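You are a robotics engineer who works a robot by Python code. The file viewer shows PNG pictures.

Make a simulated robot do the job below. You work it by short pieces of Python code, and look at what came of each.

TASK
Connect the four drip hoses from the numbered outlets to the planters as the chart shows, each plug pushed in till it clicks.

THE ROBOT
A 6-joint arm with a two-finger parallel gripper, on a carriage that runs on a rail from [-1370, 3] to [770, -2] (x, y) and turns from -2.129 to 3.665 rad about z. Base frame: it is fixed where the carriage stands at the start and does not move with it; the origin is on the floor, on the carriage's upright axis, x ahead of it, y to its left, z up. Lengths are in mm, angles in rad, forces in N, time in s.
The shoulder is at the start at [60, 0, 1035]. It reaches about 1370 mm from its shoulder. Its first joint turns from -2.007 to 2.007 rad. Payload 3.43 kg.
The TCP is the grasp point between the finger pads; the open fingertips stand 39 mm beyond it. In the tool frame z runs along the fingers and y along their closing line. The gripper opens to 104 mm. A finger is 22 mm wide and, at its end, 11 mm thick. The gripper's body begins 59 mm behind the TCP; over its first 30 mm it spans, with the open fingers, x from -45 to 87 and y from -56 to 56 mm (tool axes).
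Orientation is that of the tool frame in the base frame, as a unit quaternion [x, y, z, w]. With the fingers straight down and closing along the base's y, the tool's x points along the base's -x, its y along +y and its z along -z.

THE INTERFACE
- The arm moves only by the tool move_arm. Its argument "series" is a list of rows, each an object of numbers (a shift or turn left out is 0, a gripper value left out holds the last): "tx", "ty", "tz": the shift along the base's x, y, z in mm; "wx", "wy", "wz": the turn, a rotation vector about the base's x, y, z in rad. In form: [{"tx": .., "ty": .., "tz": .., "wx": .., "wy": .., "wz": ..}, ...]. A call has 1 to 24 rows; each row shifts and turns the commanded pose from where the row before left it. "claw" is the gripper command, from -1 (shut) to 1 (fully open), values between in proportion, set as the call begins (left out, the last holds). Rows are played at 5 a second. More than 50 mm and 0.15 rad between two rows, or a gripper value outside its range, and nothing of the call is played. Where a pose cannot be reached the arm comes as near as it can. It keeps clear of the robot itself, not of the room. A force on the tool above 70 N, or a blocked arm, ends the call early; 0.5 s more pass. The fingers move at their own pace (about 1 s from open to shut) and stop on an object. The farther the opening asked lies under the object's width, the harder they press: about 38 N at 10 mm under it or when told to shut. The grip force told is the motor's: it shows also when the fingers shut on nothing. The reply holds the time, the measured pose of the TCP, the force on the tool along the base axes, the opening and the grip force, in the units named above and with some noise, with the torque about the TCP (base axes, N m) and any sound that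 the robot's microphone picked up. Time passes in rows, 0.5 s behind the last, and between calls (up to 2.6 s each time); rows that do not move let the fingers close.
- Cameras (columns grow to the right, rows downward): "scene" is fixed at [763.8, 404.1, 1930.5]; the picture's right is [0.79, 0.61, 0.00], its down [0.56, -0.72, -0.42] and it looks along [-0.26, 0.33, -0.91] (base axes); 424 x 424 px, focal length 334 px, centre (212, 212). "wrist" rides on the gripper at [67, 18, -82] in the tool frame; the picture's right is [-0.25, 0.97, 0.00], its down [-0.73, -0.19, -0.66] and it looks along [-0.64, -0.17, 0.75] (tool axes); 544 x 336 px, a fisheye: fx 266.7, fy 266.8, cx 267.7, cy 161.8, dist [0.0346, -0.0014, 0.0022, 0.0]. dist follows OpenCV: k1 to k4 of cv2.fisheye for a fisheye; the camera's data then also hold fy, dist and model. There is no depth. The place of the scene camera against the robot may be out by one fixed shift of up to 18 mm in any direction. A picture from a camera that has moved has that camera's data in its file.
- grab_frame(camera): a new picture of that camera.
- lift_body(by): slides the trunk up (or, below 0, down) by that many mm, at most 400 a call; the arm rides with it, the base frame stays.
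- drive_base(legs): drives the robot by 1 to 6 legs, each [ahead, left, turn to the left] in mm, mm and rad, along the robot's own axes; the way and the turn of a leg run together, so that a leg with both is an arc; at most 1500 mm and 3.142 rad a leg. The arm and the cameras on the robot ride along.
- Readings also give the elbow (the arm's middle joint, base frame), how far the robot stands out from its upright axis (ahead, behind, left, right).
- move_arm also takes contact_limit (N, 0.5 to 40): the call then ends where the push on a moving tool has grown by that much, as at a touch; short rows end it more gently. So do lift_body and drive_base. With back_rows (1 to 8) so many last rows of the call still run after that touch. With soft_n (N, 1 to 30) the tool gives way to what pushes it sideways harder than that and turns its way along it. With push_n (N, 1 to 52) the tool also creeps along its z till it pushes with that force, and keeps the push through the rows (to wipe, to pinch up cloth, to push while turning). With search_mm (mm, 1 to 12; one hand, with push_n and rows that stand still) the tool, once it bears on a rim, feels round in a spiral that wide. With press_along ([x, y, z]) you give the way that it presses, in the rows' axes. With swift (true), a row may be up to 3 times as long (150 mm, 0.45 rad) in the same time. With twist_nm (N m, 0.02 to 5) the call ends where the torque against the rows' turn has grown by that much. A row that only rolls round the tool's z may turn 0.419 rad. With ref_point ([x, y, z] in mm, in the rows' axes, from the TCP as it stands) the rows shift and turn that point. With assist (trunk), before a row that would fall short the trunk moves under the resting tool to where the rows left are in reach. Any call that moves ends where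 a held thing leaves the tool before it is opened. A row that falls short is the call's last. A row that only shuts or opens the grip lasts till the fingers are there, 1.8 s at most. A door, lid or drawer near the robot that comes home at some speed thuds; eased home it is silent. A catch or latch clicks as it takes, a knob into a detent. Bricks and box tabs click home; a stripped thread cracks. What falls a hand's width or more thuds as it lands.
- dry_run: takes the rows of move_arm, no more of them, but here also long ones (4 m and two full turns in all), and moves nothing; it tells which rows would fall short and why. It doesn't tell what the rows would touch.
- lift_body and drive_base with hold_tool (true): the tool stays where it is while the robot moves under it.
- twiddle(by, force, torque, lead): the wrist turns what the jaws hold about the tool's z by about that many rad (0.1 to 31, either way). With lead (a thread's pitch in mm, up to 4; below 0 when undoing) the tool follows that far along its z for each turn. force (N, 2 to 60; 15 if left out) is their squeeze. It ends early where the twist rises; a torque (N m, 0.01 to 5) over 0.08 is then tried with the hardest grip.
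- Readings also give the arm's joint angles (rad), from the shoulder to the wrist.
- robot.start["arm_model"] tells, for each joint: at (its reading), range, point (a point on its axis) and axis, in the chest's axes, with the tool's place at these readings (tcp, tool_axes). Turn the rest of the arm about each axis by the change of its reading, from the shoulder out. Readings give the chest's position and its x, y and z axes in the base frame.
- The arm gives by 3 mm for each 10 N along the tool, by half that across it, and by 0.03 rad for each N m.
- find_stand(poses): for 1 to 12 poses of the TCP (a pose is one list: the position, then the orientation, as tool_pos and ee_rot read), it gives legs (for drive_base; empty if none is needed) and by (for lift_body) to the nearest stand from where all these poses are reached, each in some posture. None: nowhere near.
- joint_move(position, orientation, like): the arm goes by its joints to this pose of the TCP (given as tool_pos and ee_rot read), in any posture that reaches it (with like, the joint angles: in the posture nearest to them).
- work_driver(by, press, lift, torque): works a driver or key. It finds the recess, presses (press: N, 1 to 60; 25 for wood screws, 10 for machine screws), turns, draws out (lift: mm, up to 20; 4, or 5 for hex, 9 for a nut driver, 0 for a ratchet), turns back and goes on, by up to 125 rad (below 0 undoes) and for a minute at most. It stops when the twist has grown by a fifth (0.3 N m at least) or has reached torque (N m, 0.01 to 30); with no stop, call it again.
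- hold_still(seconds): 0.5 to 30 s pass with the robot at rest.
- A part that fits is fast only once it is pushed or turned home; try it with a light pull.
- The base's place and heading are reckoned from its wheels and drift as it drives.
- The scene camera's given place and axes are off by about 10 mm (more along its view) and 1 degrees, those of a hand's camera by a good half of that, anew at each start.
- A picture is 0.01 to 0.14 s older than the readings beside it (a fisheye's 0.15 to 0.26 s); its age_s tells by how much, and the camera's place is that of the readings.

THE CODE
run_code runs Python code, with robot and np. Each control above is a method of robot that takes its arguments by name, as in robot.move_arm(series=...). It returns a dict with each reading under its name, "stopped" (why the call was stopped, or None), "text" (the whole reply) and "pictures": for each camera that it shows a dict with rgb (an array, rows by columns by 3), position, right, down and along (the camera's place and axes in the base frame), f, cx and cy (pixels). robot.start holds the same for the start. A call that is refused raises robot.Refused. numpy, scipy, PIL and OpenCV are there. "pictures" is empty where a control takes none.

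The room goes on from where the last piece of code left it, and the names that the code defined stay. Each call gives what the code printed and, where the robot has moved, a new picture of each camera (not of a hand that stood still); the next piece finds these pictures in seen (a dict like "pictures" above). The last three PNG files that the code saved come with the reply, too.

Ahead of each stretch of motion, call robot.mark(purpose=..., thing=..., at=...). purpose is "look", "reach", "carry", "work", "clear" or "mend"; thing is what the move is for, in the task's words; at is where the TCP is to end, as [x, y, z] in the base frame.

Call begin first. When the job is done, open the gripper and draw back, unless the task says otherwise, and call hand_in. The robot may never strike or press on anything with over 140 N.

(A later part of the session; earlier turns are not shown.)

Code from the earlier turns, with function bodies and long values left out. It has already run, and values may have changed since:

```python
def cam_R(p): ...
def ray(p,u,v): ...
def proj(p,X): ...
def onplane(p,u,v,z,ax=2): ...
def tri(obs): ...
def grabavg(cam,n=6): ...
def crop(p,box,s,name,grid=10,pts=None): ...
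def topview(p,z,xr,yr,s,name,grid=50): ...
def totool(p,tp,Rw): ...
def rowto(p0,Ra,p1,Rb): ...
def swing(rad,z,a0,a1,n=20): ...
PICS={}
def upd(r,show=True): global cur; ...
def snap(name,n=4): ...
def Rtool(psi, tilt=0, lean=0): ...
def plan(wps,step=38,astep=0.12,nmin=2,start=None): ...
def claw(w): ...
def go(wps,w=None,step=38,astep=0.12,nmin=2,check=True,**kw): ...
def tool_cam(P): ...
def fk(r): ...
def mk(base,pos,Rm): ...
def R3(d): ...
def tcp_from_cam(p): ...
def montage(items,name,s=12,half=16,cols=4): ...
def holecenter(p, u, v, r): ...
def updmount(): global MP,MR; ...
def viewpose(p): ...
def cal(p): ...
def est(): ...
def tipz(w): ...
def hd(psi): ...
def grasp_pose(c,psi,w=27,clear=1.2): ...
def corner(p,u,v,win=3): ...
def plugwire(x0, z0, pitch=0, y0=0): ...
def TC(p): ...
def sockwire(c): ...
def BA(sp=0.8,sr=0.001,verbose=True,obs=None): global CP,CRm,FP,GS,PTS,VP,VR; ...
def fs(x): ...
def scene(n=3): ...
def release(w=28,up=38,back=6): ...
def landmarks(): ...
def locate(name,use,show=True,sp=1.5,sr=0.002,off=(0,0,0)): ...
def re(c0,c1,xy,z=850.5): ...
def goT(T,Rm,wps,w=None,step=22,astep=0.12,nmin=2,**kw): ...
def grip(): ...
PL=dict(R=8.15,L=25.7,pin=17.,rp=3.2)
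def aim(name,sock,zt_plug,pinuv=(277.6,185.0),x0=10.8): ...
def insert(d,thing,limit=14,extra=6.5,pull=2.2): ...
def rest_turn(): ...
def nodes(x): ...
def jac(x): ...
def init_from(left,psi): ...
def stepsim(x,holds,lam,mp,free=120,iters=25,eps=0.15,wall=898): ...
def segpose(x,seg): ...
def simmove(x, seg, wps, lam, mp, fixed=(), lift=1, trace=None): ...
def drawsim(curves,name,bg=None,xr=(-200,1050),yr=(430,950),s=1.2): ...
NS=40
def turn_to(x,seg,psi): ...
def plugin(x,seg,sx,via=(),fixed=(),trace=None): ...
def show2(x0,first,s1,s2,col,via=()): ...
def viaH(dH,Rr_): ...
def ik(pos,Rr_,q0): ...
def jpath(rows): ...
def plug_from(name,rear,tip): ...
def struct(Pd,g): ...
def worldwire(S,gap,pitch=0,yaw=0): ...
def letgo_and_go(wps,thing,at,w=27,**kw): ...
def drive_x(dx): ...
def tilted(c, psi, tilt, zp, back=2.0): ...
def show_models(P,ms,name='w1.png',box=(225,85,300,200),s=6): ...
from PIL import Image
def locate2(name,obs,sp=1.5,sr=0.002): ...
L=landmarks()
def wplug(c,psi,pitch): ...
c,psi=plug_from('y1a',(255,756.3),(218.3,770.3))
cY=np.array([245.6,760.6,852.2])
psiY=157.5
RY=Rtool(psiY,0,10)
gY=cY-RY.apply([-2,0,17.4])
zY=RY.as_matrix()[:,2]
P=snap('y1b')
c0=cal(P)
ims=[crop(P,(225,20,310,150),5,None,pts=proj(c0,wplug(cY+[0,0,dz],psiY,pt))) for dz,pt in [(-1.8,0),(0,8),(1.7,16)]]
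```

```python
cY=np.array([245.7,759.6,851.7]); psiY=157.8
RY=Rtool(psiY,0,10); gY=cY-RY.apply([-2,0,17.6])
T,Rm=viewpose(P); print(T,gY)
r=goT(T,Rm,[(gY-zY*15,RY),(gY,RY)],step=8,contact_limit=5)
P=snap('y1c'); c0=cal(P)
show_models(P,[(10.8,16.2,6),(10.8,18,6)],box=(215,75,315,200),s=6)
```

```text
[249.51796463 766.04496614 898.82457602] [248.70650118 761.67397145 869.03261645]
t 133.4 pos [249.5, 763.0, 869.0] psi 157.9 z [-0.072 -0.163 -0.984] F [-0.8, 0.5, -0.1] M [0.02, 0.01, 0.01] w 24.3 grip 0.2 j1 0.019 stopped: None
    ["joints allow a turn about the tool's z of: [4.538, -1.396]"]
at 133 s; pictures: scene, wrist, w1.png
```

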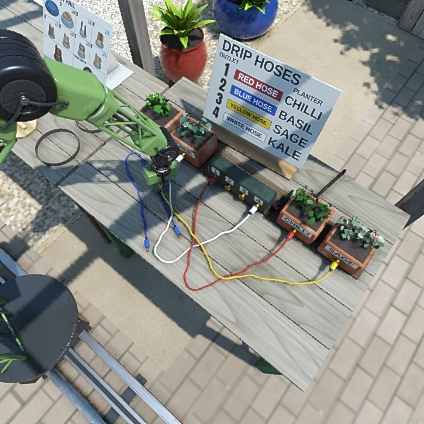

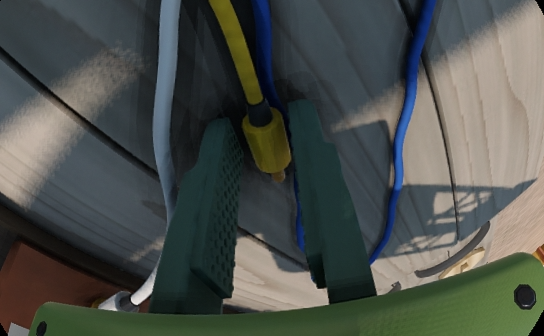

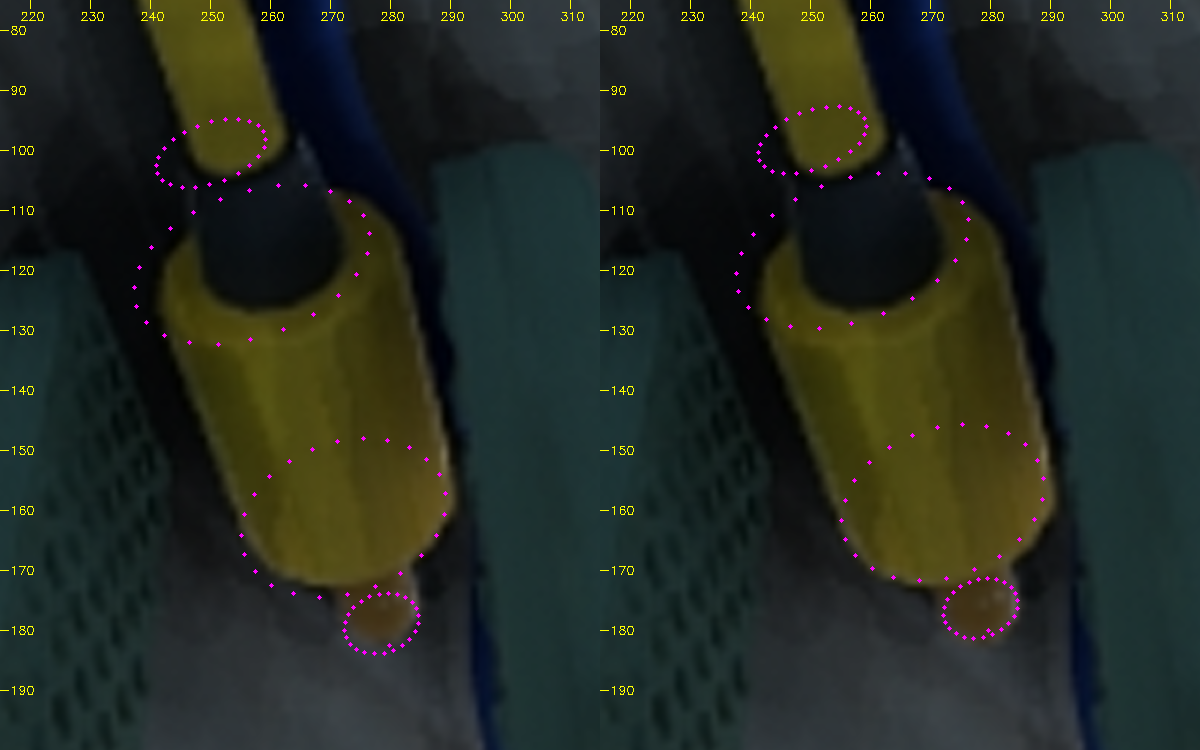

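```python
grip()
P=snap('y1d')
show_models(P,[(10.8,16.5,0),(10.8,16.5,4),(10.8,16.5,8)],box=(225,85,300,200),s=6)
```

```text
t 134.1 pos [249.5, 762.9, 869.1] psi 157.7 z [-0.071 -0.163 -0.984] F [0.0, 0.2, -0.3] M [-0.03, 0.0, 0.03] w 16.9 grip 38.0 j1 0.019 stopped: None
    ['mean force: [-0.3, -0.32, -0.4]', "joints allow a turn about the tool's z of: [4.538, -1.396]"]
at 134 s; pictures: scene, wrist, w1.png
```

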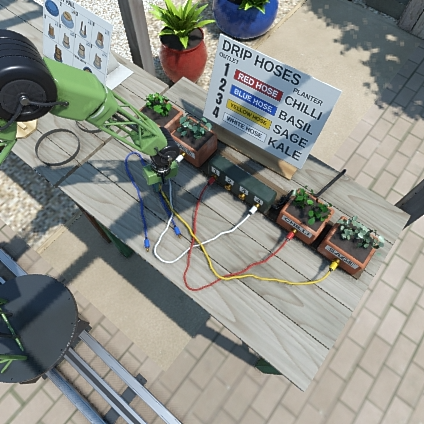

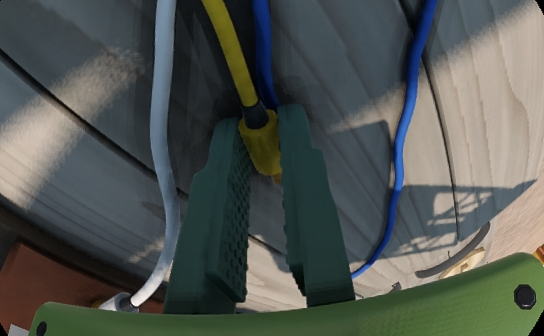

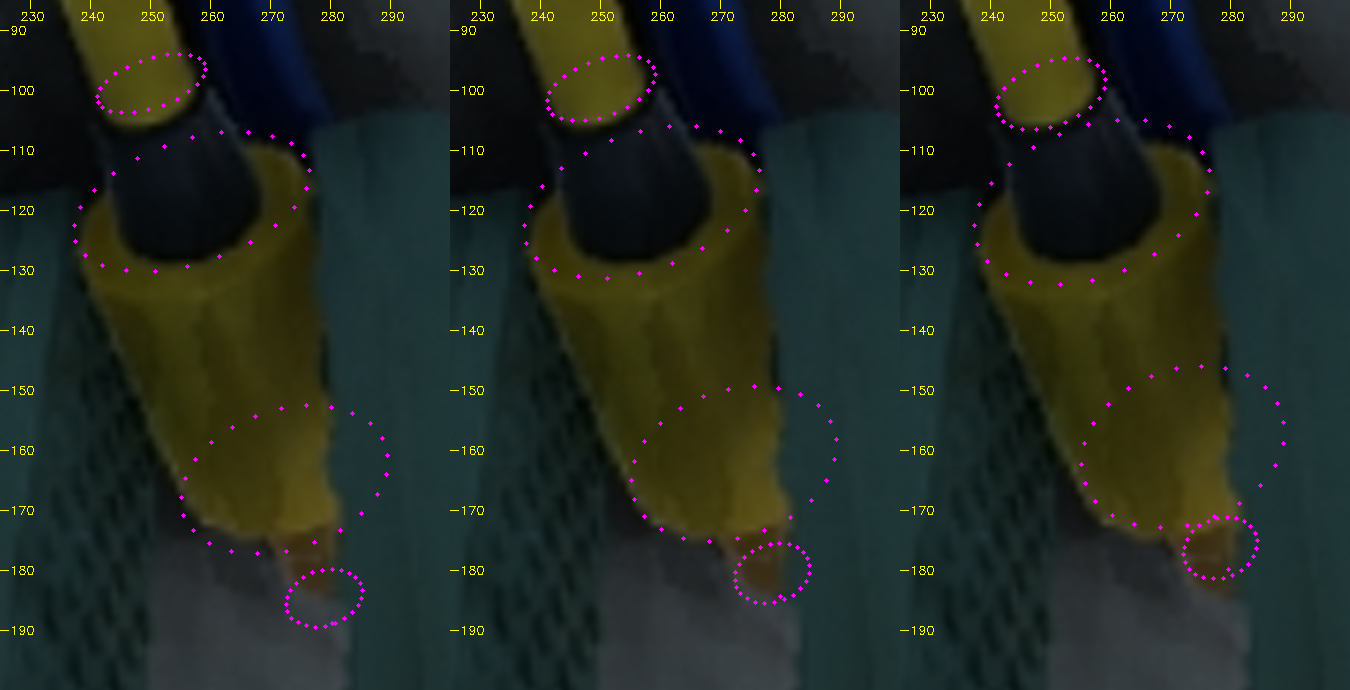

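```python
from scipy.interpolate import splprep,splev
def from_trace(pts,psi0,psi1):
    pts=np.array(pts,float); pts=np.vstack([pts[0]+10*hd(psi0)[:2],pts,pts[-1]+10*hd(psi1)[:2]])
    s=np.r_[0,np.cumsum(np.linalg.norm(np.diff(pts,axis=0),axis=1))]; print('len',s[-1])
    tck,_=splprep(pts.T,u=s,s=0,k=3); X=np.array(splev(np.linspace(0,s[-1],NS+1),tck)).T
    th=np.unwrap(np.arctan2(*np.diff(X,axis=0).T[::-1])); return np.r_[X[0],th]
xY=from_trace([(246,760),(300,738),(345,720),(400,710),(440,700),(500,688),(550,660),(590,640),(620,636),(650,650),(690,695),(720,710),(760,738),(830,778),(870,815),(890,855),(893,886)],158,90)
S=scene(); cur_=[(nodes(xY),(0,0,0))]
for via,col in [([(380,765,0.45),(495,790,0.9)],(255,0,255)),([(380,700,0.6),(500,730,1)],(0,255,0))]:
    tr=[]; x2=plugin(xY,0,513,via=via,fixed=(NS-1,),trace=tr); cur_+=[(tr[1],tuple(c//2 for c in col)),(nodes(x2),col)]
drawsim(cur_,'top.png',bg=S);
```

```text
len 804.0484353228287
at 134 s; pictures: top.png
```

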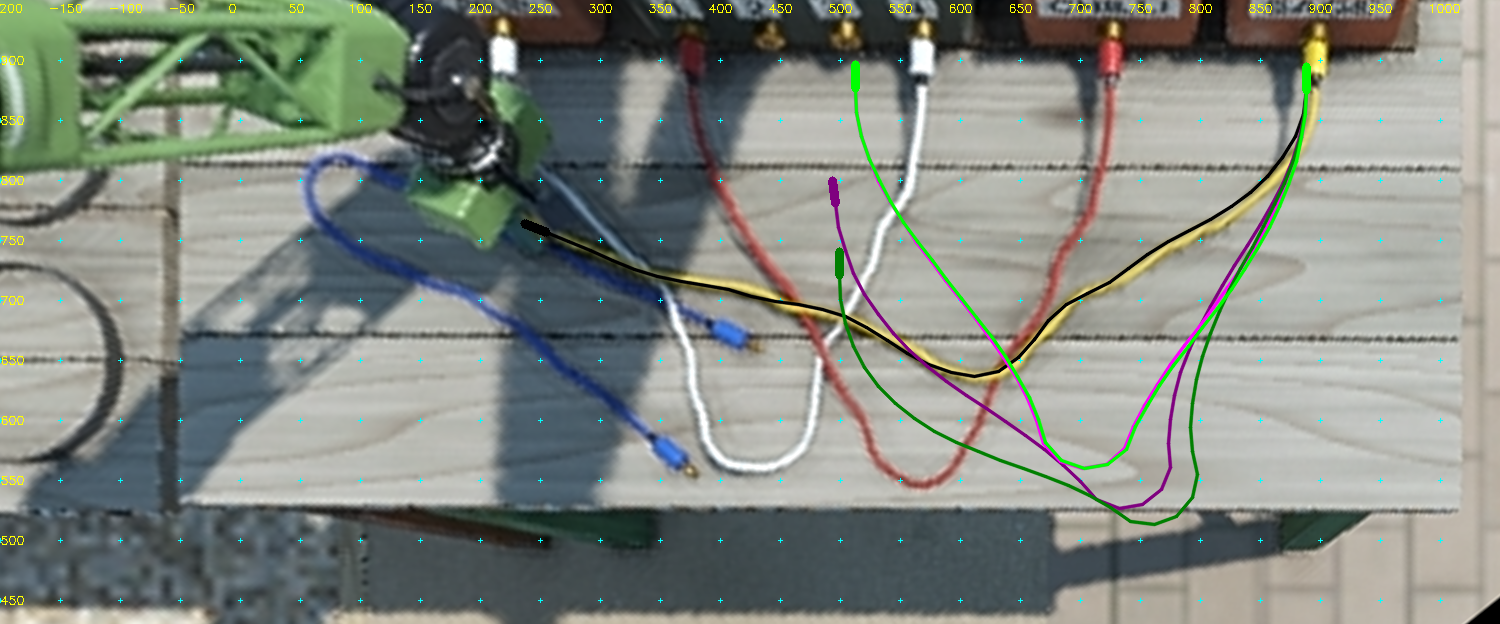

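```python
g3,R3=tilted(L['o3']+[0,-13,0],90,6.5,18.0,3.2); print(g3)
robot.mark(purpose='carry',thing='yellow hose plug to outlet 3',at=[float(v) for v in g3+[0,-28,0]])
p,R=est()
go([(p+[3,4,48],Rtool(156,0,6)),(np.array([375,790,975.]),Rtool(128,3)),(np.array([497,825,945.]),Rtool(95,6)),(g3+[0,-31,1],R3)],step=30)
P=snap('o3a'); c0=cal(P)
print({n:proj(c0,L[n])[0].round(1) for n in ['o3','o2','2bm','2bp','2tp','2tm','3bm','3bp','4bm','4bp','4tm','1bp']})
show_models(P,[(9.6,16.5,4),(9.6,16.5,6.5),(9.6,16.5,9)],box=(225,85,300,200),s=6)
topview(scene(),850,(-150,1000),(480,950),1.3,'top.png');
```

```text
[513.39943718 880.54284733 903.62761653]
t 137.5 pos [513.6, 848.8, 904.4] psi 90.0 z [ 0.003  0.11  -0.994] F [0.0, -0.4, -0.7] M [0.02, -0.01, 0.0] w 16.9 grip 37.6 j1 0.258 stopped: None
    ["joints allow a turn about the tool's z of: [3.665, -2.269]"]
{'o3': array([285.6, 198.6]), 'o2': array([393.4, 177.2]), '2bm': array([428.8, 209.8]), '2bp': array([372.3, 223.1]), '2tp': array([386.1, 275.1]), '2tm': array([447.8, 258.8]), '3bm': array([322.7, 232.8]), '3bp': array([262.6, 242.4]), '4bm': array([217.1, 247.9]), '4bp': array([168.7, 252.4]), '4tm': array([214.2, 297.7]), '1bp': array([469.4, 198.8])}
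at 138 s; pictures: scene, wrist, w1.png, top.png
```

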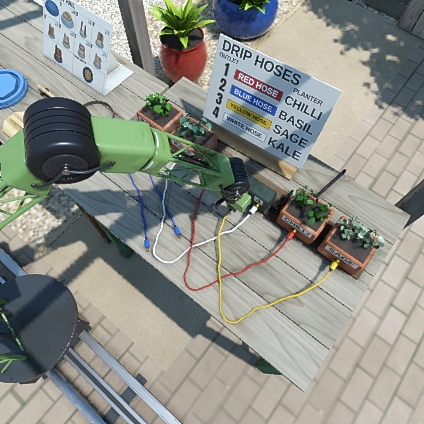

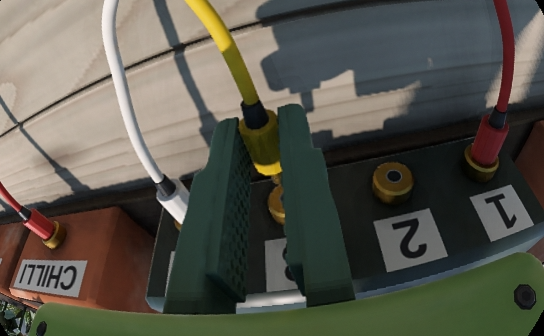

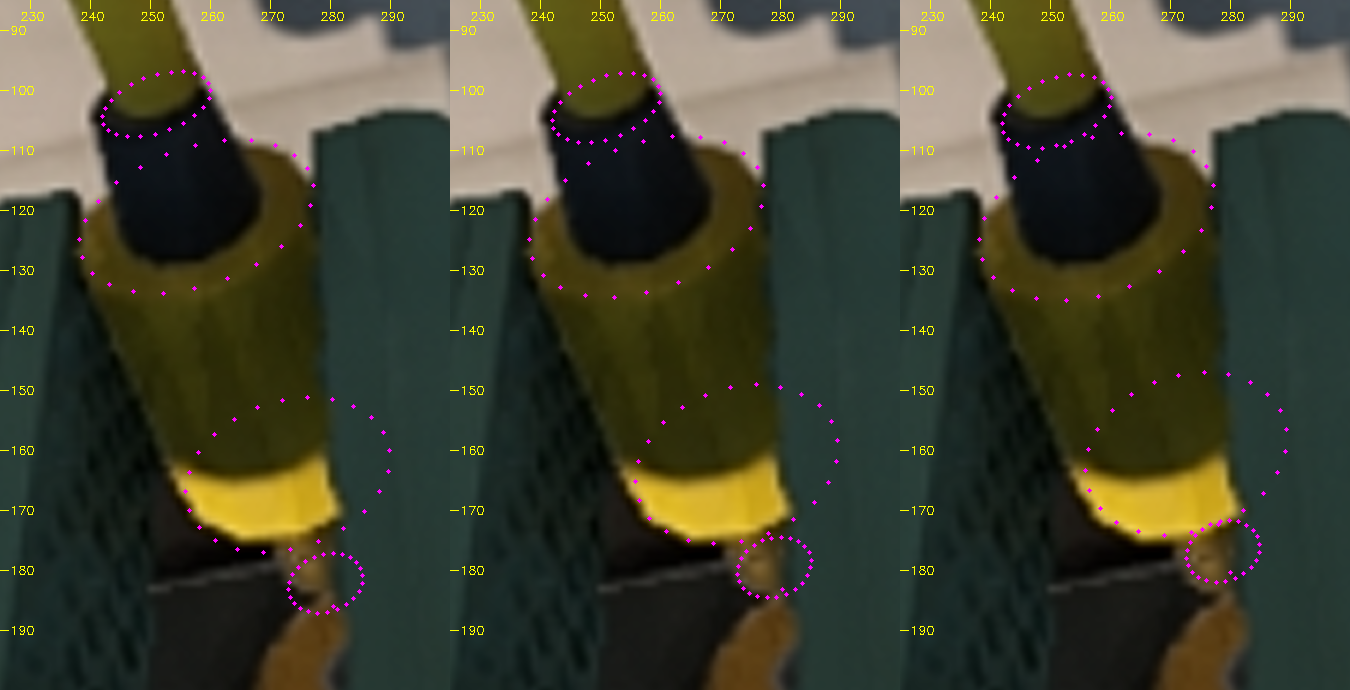

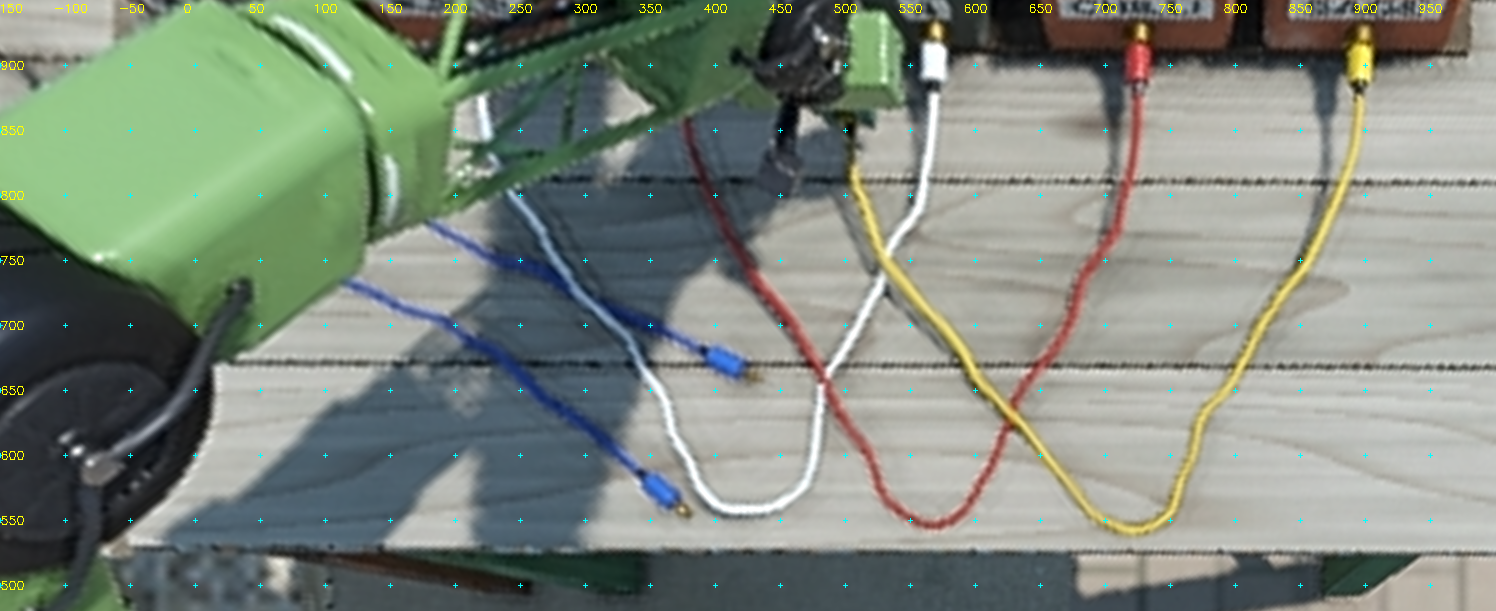

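```python
locate('o3a',['o2','2bm','2bp','2tp','2tm','1bp'])
P=PICS['o3a']
for zt in (20.5,21.3,22):
    tipc=onplane(TC(P),277.0,179.0,zt); tw=P['T']+P['R']@tipc
    print(zt,tipc.round(1),tw.round(1),(L['o3']-tw).round(1))
print(P['R']@np.array([-np.cos(np.radians(7)),0,np.sin(np.radians(7))]))
crop(P,(240,140,320,230),9,'w1.png',grid=10,pts=np.vstack([proj(TC(P),plugwire(9.6,16.5,np.radians(7),-0.5)[0]),proj(P['cal'],sockwire(L['o3']))]));
```

```text
TCP [513.9 848.2 905.6] vs readings [ 0.7 -0.8  1.7] sd [0.21 0.49 0.27] rot deg [ 0.    0.01 -0.01] res {'o2': (-0.1, -0.3), '2bm': (-0.1, 0.3), '2bp': (0.1, -0.2), '2tp': (0.1, 0.2), '2tm': (-0.0, 0.0), '1bp': (-0.0, -0.1)}
20.5 [-28.6  -0.8  20.5] [514.7 878.9 888.4] [-1.3 19.9 -2.3]
21.3 [-29.4  -1.   21.3] [514.9 879.7 887.7] [-1.5 19.  -1.6]
22 [-30.1  -1.1  22. ] [515.  880.5 887.1] [-1.6 18.3 -1. ]
[ 0.001       0.99993117 -0.01169023]
at 138 s; pictures: m.png, w1.png
```

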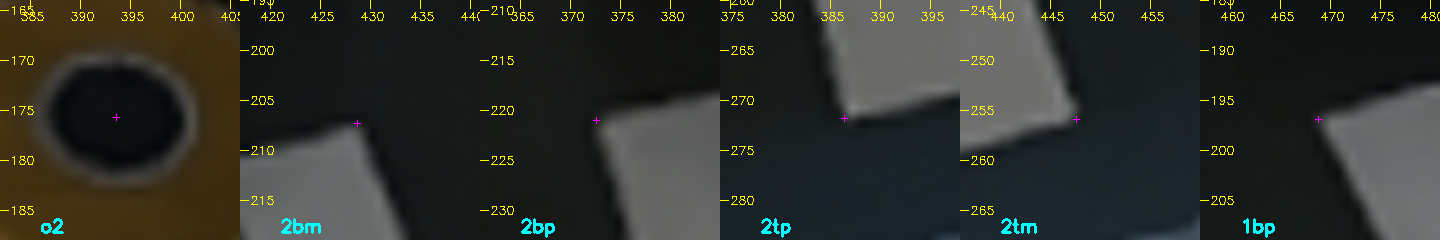

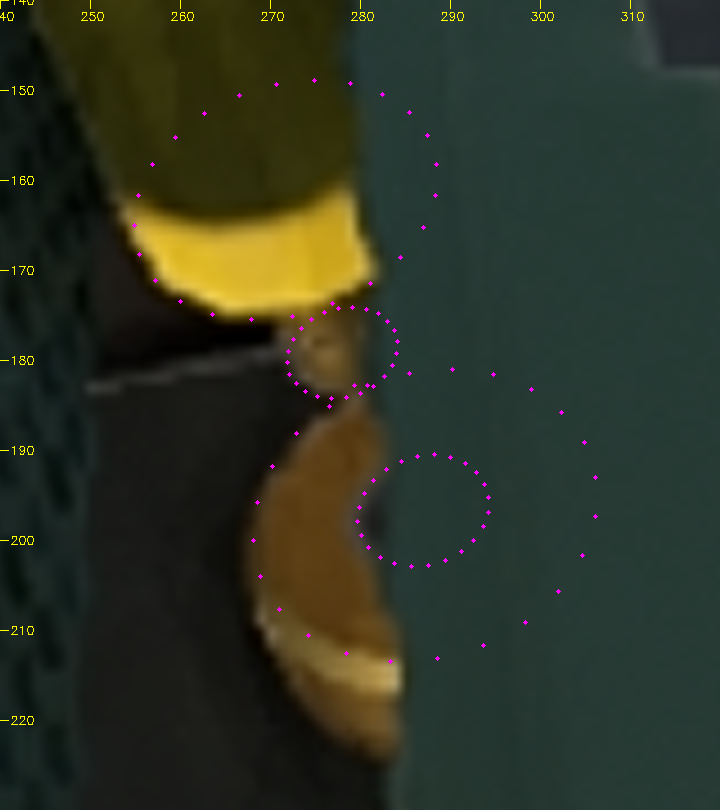

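```python
r=insert(np.array([-1.1,19.0,-1.5]),'yellow hose plug into outlet 3',limit=15,pull=2.6)
P=snap('o3b')
crop(P,(220,85,320,225),6,'w1.png',grid=10,pts=np.vstack([proj(TC(P),plugwire(9.6,16.5,np.radians(7),-0.5)[0]),proj(cal(P),sockwire(L['o3']))]));
```

```text
expect y 881.9202743796208
t 141.4 pos [512.9, 879.8, 903.2] psi 89.8 z [ 0.004  0.114 -0.993] F [6.3, 8.3, -2.1] M [0.13, -0.1, -0.16] w 16.9 grip 38.1 j1 0.239 stopped: None
    ['mean force: [6.83, 8.23, -1.54]', "joints allow a turn about the tool's z of: [3.665, -2.269]", 'a touch in row 12; it went on from row 13', 'heard: snap']
at 141 s; pictures: scene, wrist, w1.png
```

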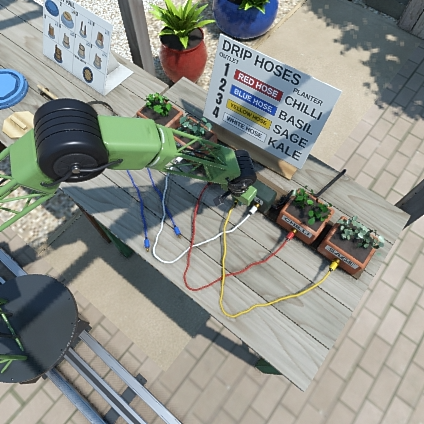

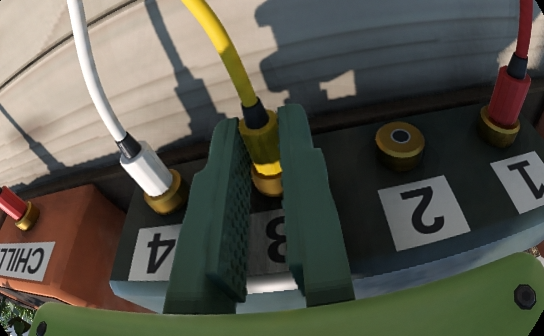

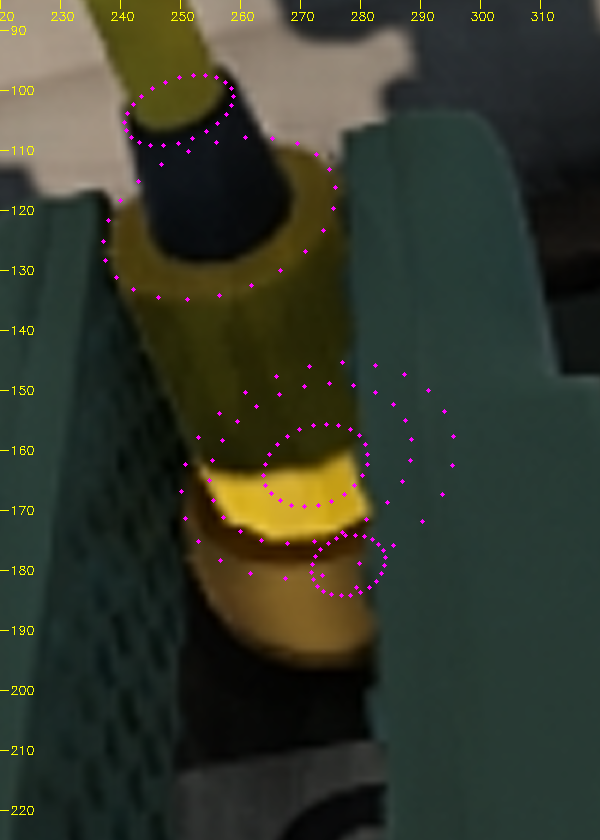

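```python
xB=from_trace([(407,669),(385,680),(350,698),(300,722),(258,746),(238,750),(220,757),(200,770),(150,796),(120,803),(90,818),(70,815),(57,798),(68,770),(100,742),(150,720),(200,695),(250,662),(300,626),(340,588),(358,572)],-25,-43)
S=scene(); cur_=[(nodes(xB),(0,0,0))]
tr=[]; x2=plugin(xB,0,451.5,via=[(440,730,0.5),(451,800,0.95)],trace=tr); cur_+=[(nodes(x2),(255,0,255))]
print('B2 after',segpose(x2,NS-1)[0],np.degrees(segpose(x2,NS-1)[1]), turn_to(x2,NS-1,90))
ims=[drawsim(cur_,None,bg=S,xr=(-200,600),yr=(450,950),s=0.9)]
for via in [[(330,640,0.5),(180,760,0.95)],[(250,600,0.3),(120,700,0.8)],[(380,680,0.7),(250,800,1.1),(110,820,1.0)]]:
    tr=[]; x3=plugin(x2,NS-1,72.5,via=via,fixed=(0,),trace=tr)
    print('min x',min(t[:,0].min() for t in tr),'min y',min(t[:,1].min() for t in tr))
    ims.append(drawsim([(t,(0,100+40*i,0)) for i,t in enumerate(tr[:-1])]+[(nodes(x3),(255,0,255))],None,bg=S,xr=(-200,600),yr=(450,950),s=0.9))
Image.fromarray(np.vstack([np.hstack(ims[:2]),np.hstack(ims[2:])])).save('top.png')
```

```text
len 797.5869925501289
B2 after [380.31930336 557.48657763] 332.9590293168843 117.04097068311569
min x -11.959449325693356 min y 609.9415295652332
min x -13.354531768265417 min y 596.2521173786301
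min x 72.55923108037689 min y 582.6831908185666
at 141 s; pictures: top.png
```

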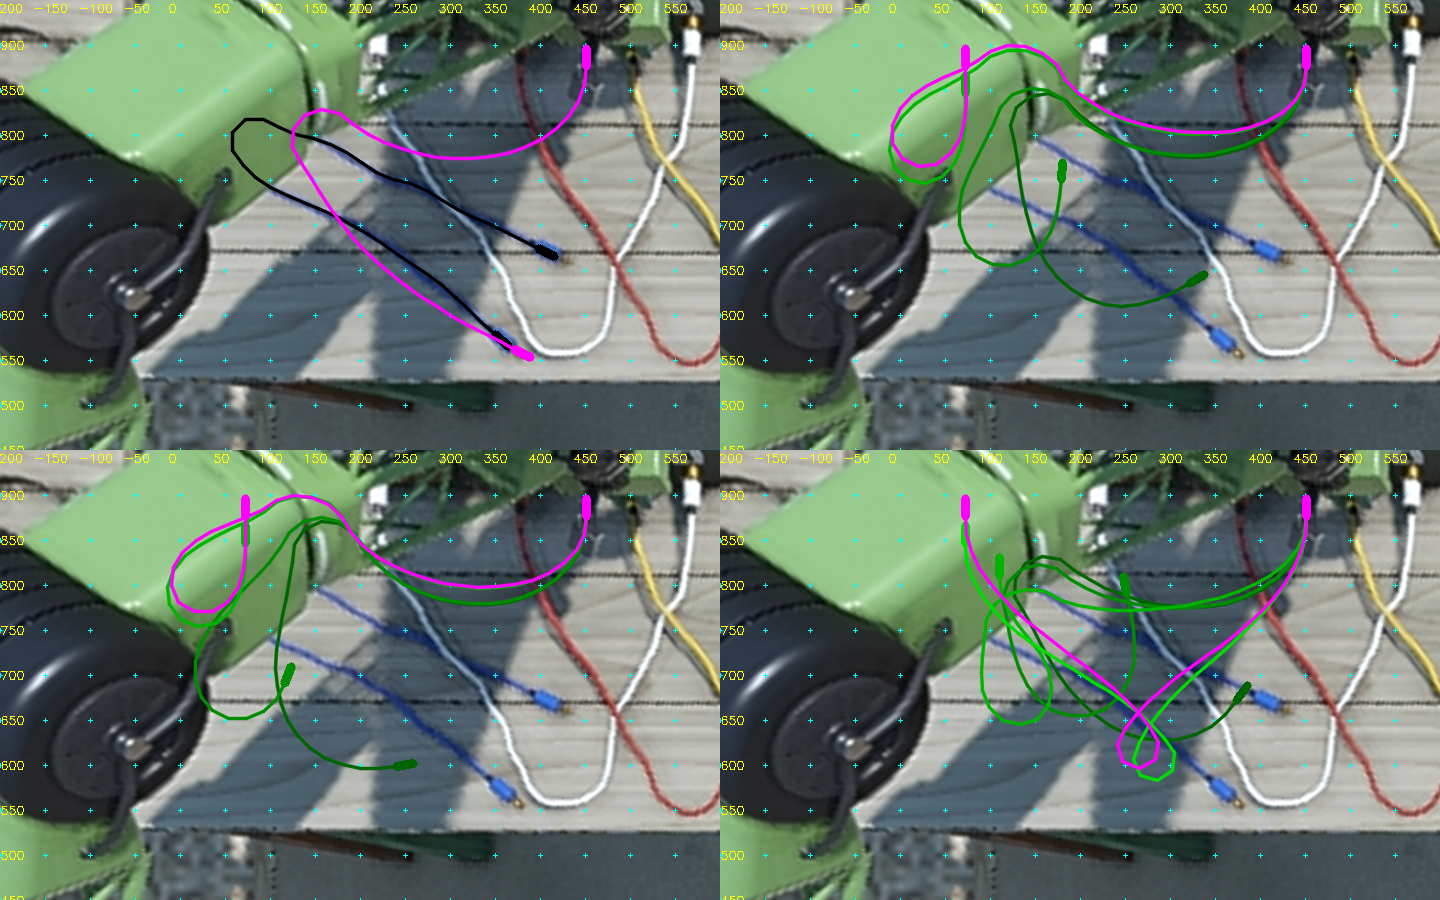

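```python
ims=[]
for via in [[(350,680,0.5),(260,800,0.95),(130,835,1.0)],[(370,680,0.7),(270,790,1.2),(120,825,1.1)],[(300,680,0.4),(180,790,0.8)],[(380,700,0.5),(300,820,1.0),(130,840,1.0)]]:
    tr=[]; x2=plugin(xB,NS-1,72.5,via=via,trace=tr)
    print('min x',min(t[:,0].min() for t in tr).round(),'min y',min(t[:,1].min() for t in tr).round(),'B1',segpose(x2,0)[0].round(),np.round(np.degrees(segpose(x2,0)[1])+180)%360)
    tr2=[]; x3=plugin(x2,0,451.5,via=[(440,730,0.5),(451,800,0.95)],fixed=(NS-1,),trace=tr2)
    ims.append(drawsim([(t,(0,100+40*i,0)) for i,t in enumerate(tr[:-1])]+[(nodes(x2),(255,0,255)),(nodes(x3),(255,128,0))],None,bg=S,xr=(-200,600),yr=(450,950),s=0.9))
Image.fromarray(np.vstack([np.hstack(ims[:2]),np.hstack(ims[2:])])).save('top.png')
for via in [[(410,740,0.4),(435,810,0.85)],[(380,740,0.3),(400,810,0.7),(445,835,1)],[(400,760,0.7),(440,820,1)]]:
    x2=plugin(xB,0,451.5,via=via); print('B2 after',segpose(x2,NS-1)[0].round(),np.degrees(segpose(x2,NS-1)[1]).round())
```

```text
min x -52.0 min y 547.0 B1 [300. 697.] 8.0
min x 14.0 min y 506.0 B1 [361. 684.] 12.0
min x -135.0 min y 664.0 B1 [248. 720.] 350.0
min x -26.0 min y 523.0 B1 [330. 692.] 10.0
B2 after [376. 562.] 332.0
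B2 after [374. 568.] 338.0
B2 after [383. 558.] 335.0
at 141 s; pictures: top.png
```

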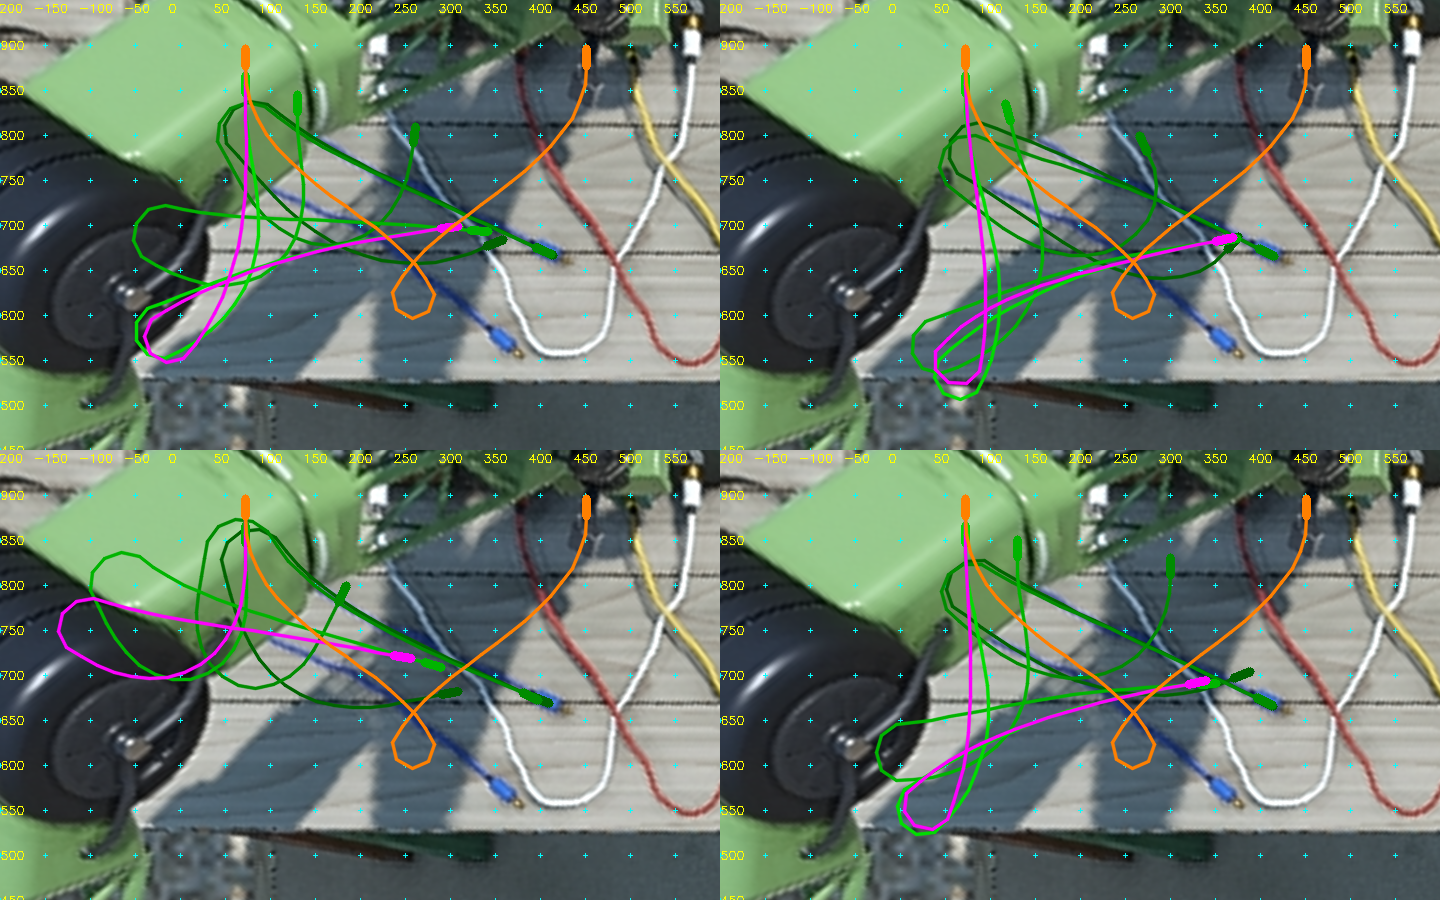

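```python
res=[]
for v1 in [(350,745),(380,745),(410,745)]:
  for v2 in [(370,815),(410,820)]:
    for f1,f2 in [(0.15,0.4),(0.3,0.7),(0.6,1.0)]:
        via=[(*v1,f1),(*v2,f2)]
        x2=plugin(xB,0,451.5,via=via); p_,a_=segpose(x2,NS-1)
        res.append((via,p_.round(),round(np.degrees(a_)-360)))
for r_ in res: print(r_)
```

```text
([(350, 745, 0.15), (370, 815, 0.4)], array([360., 578.]), -22)
([(350, 745, 0.3), (370, 815, 0.7)], array([368., 573.]), -19)
([(350, 745, 0.6), (370, 815, 1.0)], array([380., 567.]), -17)
([(350, 745, 0.15), (410, 820, 0.4)], array([356., 580.]), -23)
([(350, 745, 0.3), (410, 820, 0.7)], array([365., 575.]), -19)
([(350, 745, 0.6), (410, 820, 1.0)], array([381., 566.]), -17)
([(380, 745, 0.15), (370, 815, 0.4)], array([365., 574.]), -24)
([(380, 745, 0.3), (370, 815, 0.7)], array([371., 571.]), -22)
([(380, 745, 0.6), (370, 815, 1.0)], array([380., 564.]), -22)
([(380, 745, 0.15), (410, 820, 0.4)], array([363., 573.]), -27)
([(380, 745, 0.3), (410, 820, 0.7)], array([369., 571.]), -23)
([(380, 745, 0.6), (410, 820, 1.0)], array([381., 562.]), -22)
([(410, 745, 0.15), (370, 815, 0.4)], array([369., 571.]), -23)
([(410, 745, 0.3), (370, 815, 0.7)], array([373., 567.]), -25)
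([(410, 745, 0.6), (370, 815, 1.0)], array([379., 561.]), -27)
([(410, 745, 0.15), (410, 820, 0.4)], array([367., 567.]), -31)
([(410, 745, 0.3), (410, 820, 0.7)], array([372., 565.]), -30)
([(410, 745, 0.6), (410, 820, 1.0)], array([380., 560.]), -26)
at 141 s; pictures: none, as the robot has not moved
```

```python
cB=np.array([407,669,850.4]); psiB=-25
r=letgo_and_go([(np.array([490,820,965.]),Rtool(65,3)),(np.array([*(cB-2*hd(psiB))[:2],915.]),Rtool(psiB))],'blue hose plug',[*(cB-2*hd(psiB))[:2],867],w=27,step=32,astep=0.135)
P=snap('b1a'); Image.fromarray(np.uint8(np.clip(P['rgb'],0,255))).resize((1088,672),Image.LANCZOS).save('w.png')
topview(cal(P),850.4,(360,470),(630,710),10,'ta.png',grid=10);
```

```text
t 146.8 pos [404.1, 667.1, 915.8] psi -25.0 z [-0.005  0.005 -1.   ] F [-0.2, -0.8, 0.1] M [-0.02, -0.03, -0.03] w 27.5 grip 0.0 j1 0.262 stopped: None
    ["joints allow a turn about the tool's z of: [1.571, -4.363]"]
at 147 s; pictures: scene, wrist, w.png, ta.png
```

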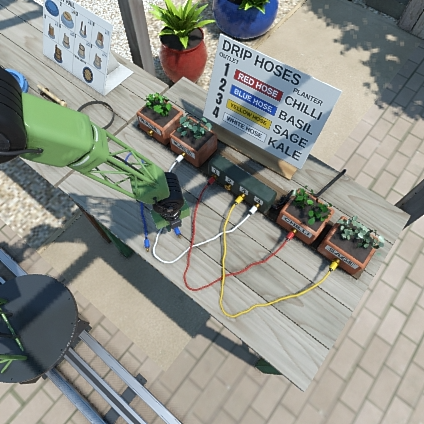

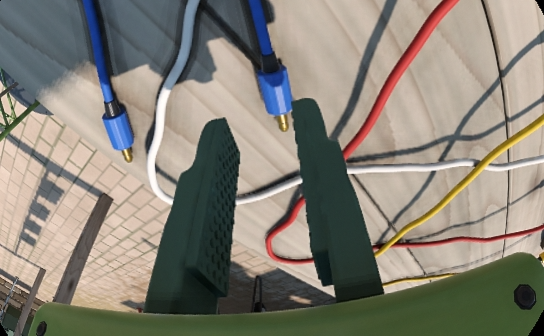

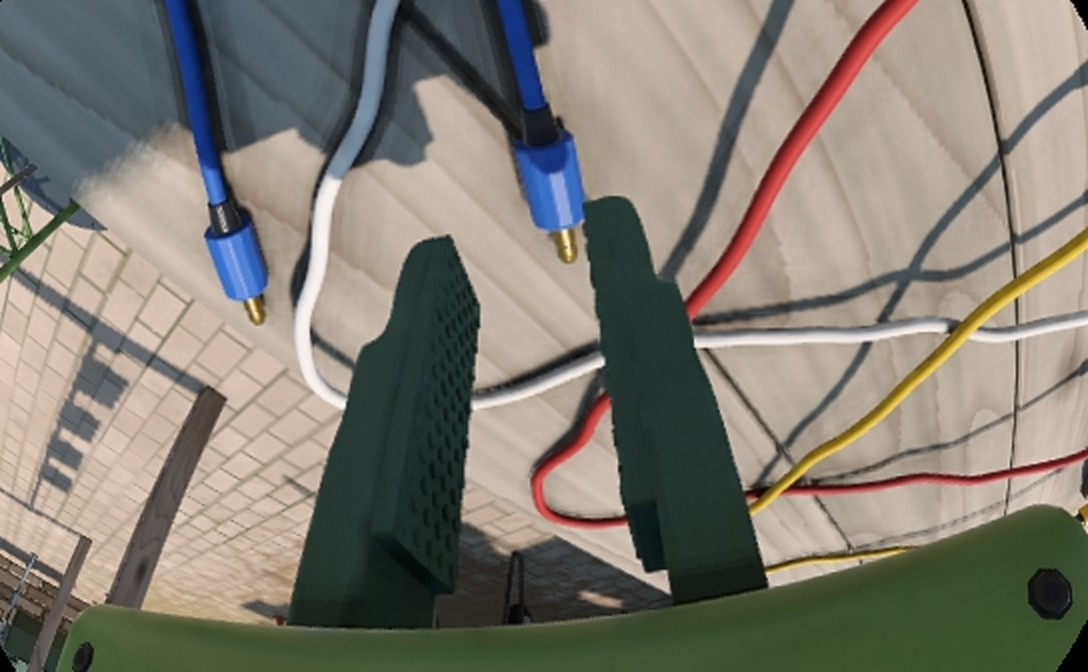

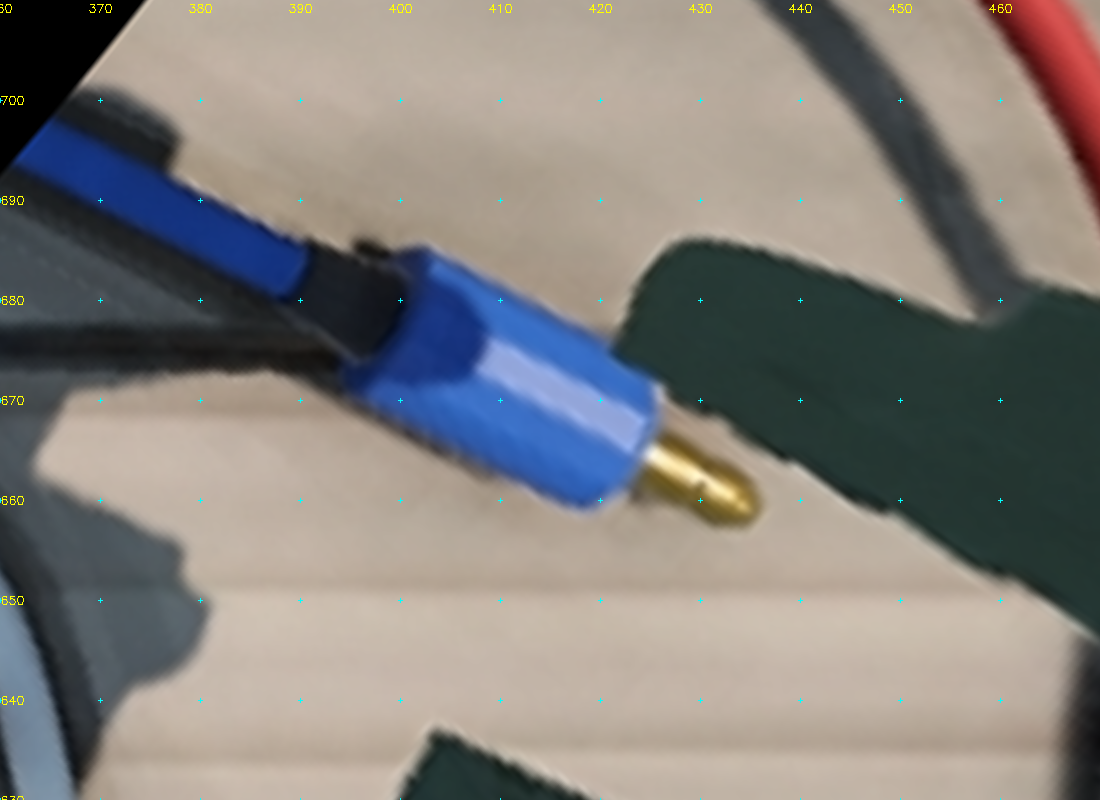

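```python
cB,psiB=plug_from('b1a',(397.8,678.0),(436,658.7))
gB=np.array([*(cB-2*hd(psiB))[:2],867.0]); RB=Rtool(psiB)
robot.mark(purpose='reach',thing='blue hose plug',at=[float(v) for v in gB])
T,Rm=viewpose(P)
r=goT(T,Rm,[(gB+[0,0,22],RB),(gB,RB)],step=14)
P=snap('b1b')
show_models(P,[(10.8,16.5,0)],box=(200,75,330,200),s=6)
```

```text
centre [409.5 672.1 850.4] psi -26.8 len 42.8
t 148.3 pos [406.1, 673.6, 867.6] psi -26.6 z [ 0.001 -0.006 -1.   ] F [-1.5, 0.0, -0.3] M [-0.01, 0.02, 0.0] w 27.5 grip 0.0 j1 0.257 stopped: None
    ["joints allow a turn about the tool's z of: [1.571, -4.363]"]
at 148 s; pictures: scene, wrist, w1.png
```

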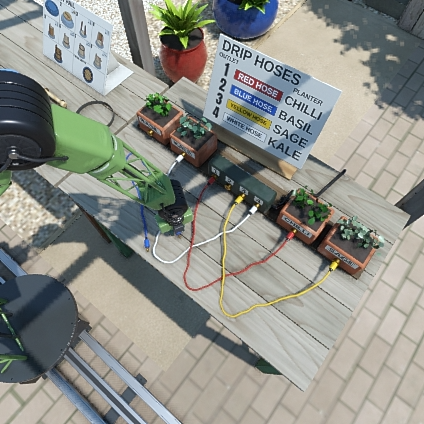

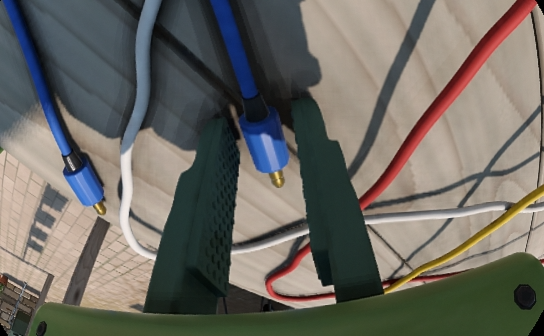

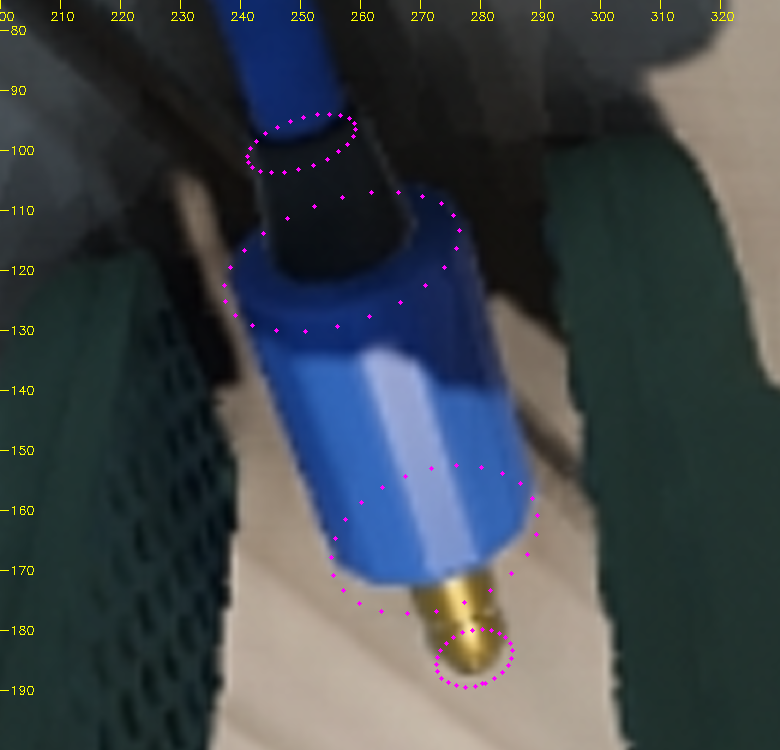

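```python
r=grip()
assert 15<r['width']<18.5
g2=L['o2']+[0,-15,17.2]
robot.mark(purpose='carry',thing='blue hose plug to outlet 2',at=[float(v) for v in g2+[0,-31,0]])
p,R=est()
go([(p+[-3,10,38],Rtool(-25)),(np.array([397,752,932.]),Rtool(-10)),(np.array([420,808,935.]),Rtool(20)),(np.array([446,832,922.]),Rtool(68)),(g2+[0,-31,1],Rtool(90))],step=28,astep=0.13)
P=snap('o2a'); c0=cal(P)
print({n:proj(c0,L[n])[0].round(1) for n in ['o2','1bm','1bp','1tp','1tm','2bm','2bp','3bm','3bp','4bm','4bp','4tm','Kbp']})
show_models(P,[(12,17,0),(12,17,2.5),(10.8,18.5,0)],box=(225,85,300,200),s=6)
topview(scene(),850,(-150,1000),(480,950),1.3,'top.png');
```

```text
t 149.0 pos [406.1, 673.5, 867.8] psi -26.6 z [ 0.001 -0.006 -1.   ] F [0.2, -0.3, -0.2] M [0.03, 0.01, -0.02] w 16.3 grip 37.7 j1 0.257 stopped: None
    ['mean force: [-0.02, 0.03, -0.06]', "joints allow a turn about the tool's z of: [1.571, -4.363]"]
t 153.3 pos [451.5, 851.6, 902.9] psi 90.0 z [-0.004 -0.001 -1.   ] F [0.1, 0.4, -0.1] M [0.01, -0.02, -0.03] w 17.2 grip 37.7 j1 0.188 stopped: None
    ["joints allow a turn about the tool's z of: [3.491, -2.443]"]
{'o2': array([288. , 206.2]), '1bm': array([436.8, 216.3]), '1bp': array([378.4, 231. ]), '1tp': array([394.6, 283.7]), '1tm': array([459.4, 265. ]), '2bm': array([326.7, 241.6]), '2bp': array([263.5, 251.9]), '3bm': array([215.8, 257.5]), '3bp': array([165.4, 261.8]), '4bm': array([130.9, 263.5]), '4bp': array([ 96.4, 264.4]), '4tm': array([118.7, 306.3]), 'Kbp': array([542.9, 188. ])}
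at 154 s; pictures: scene, wrist, w1.png, top.png
```

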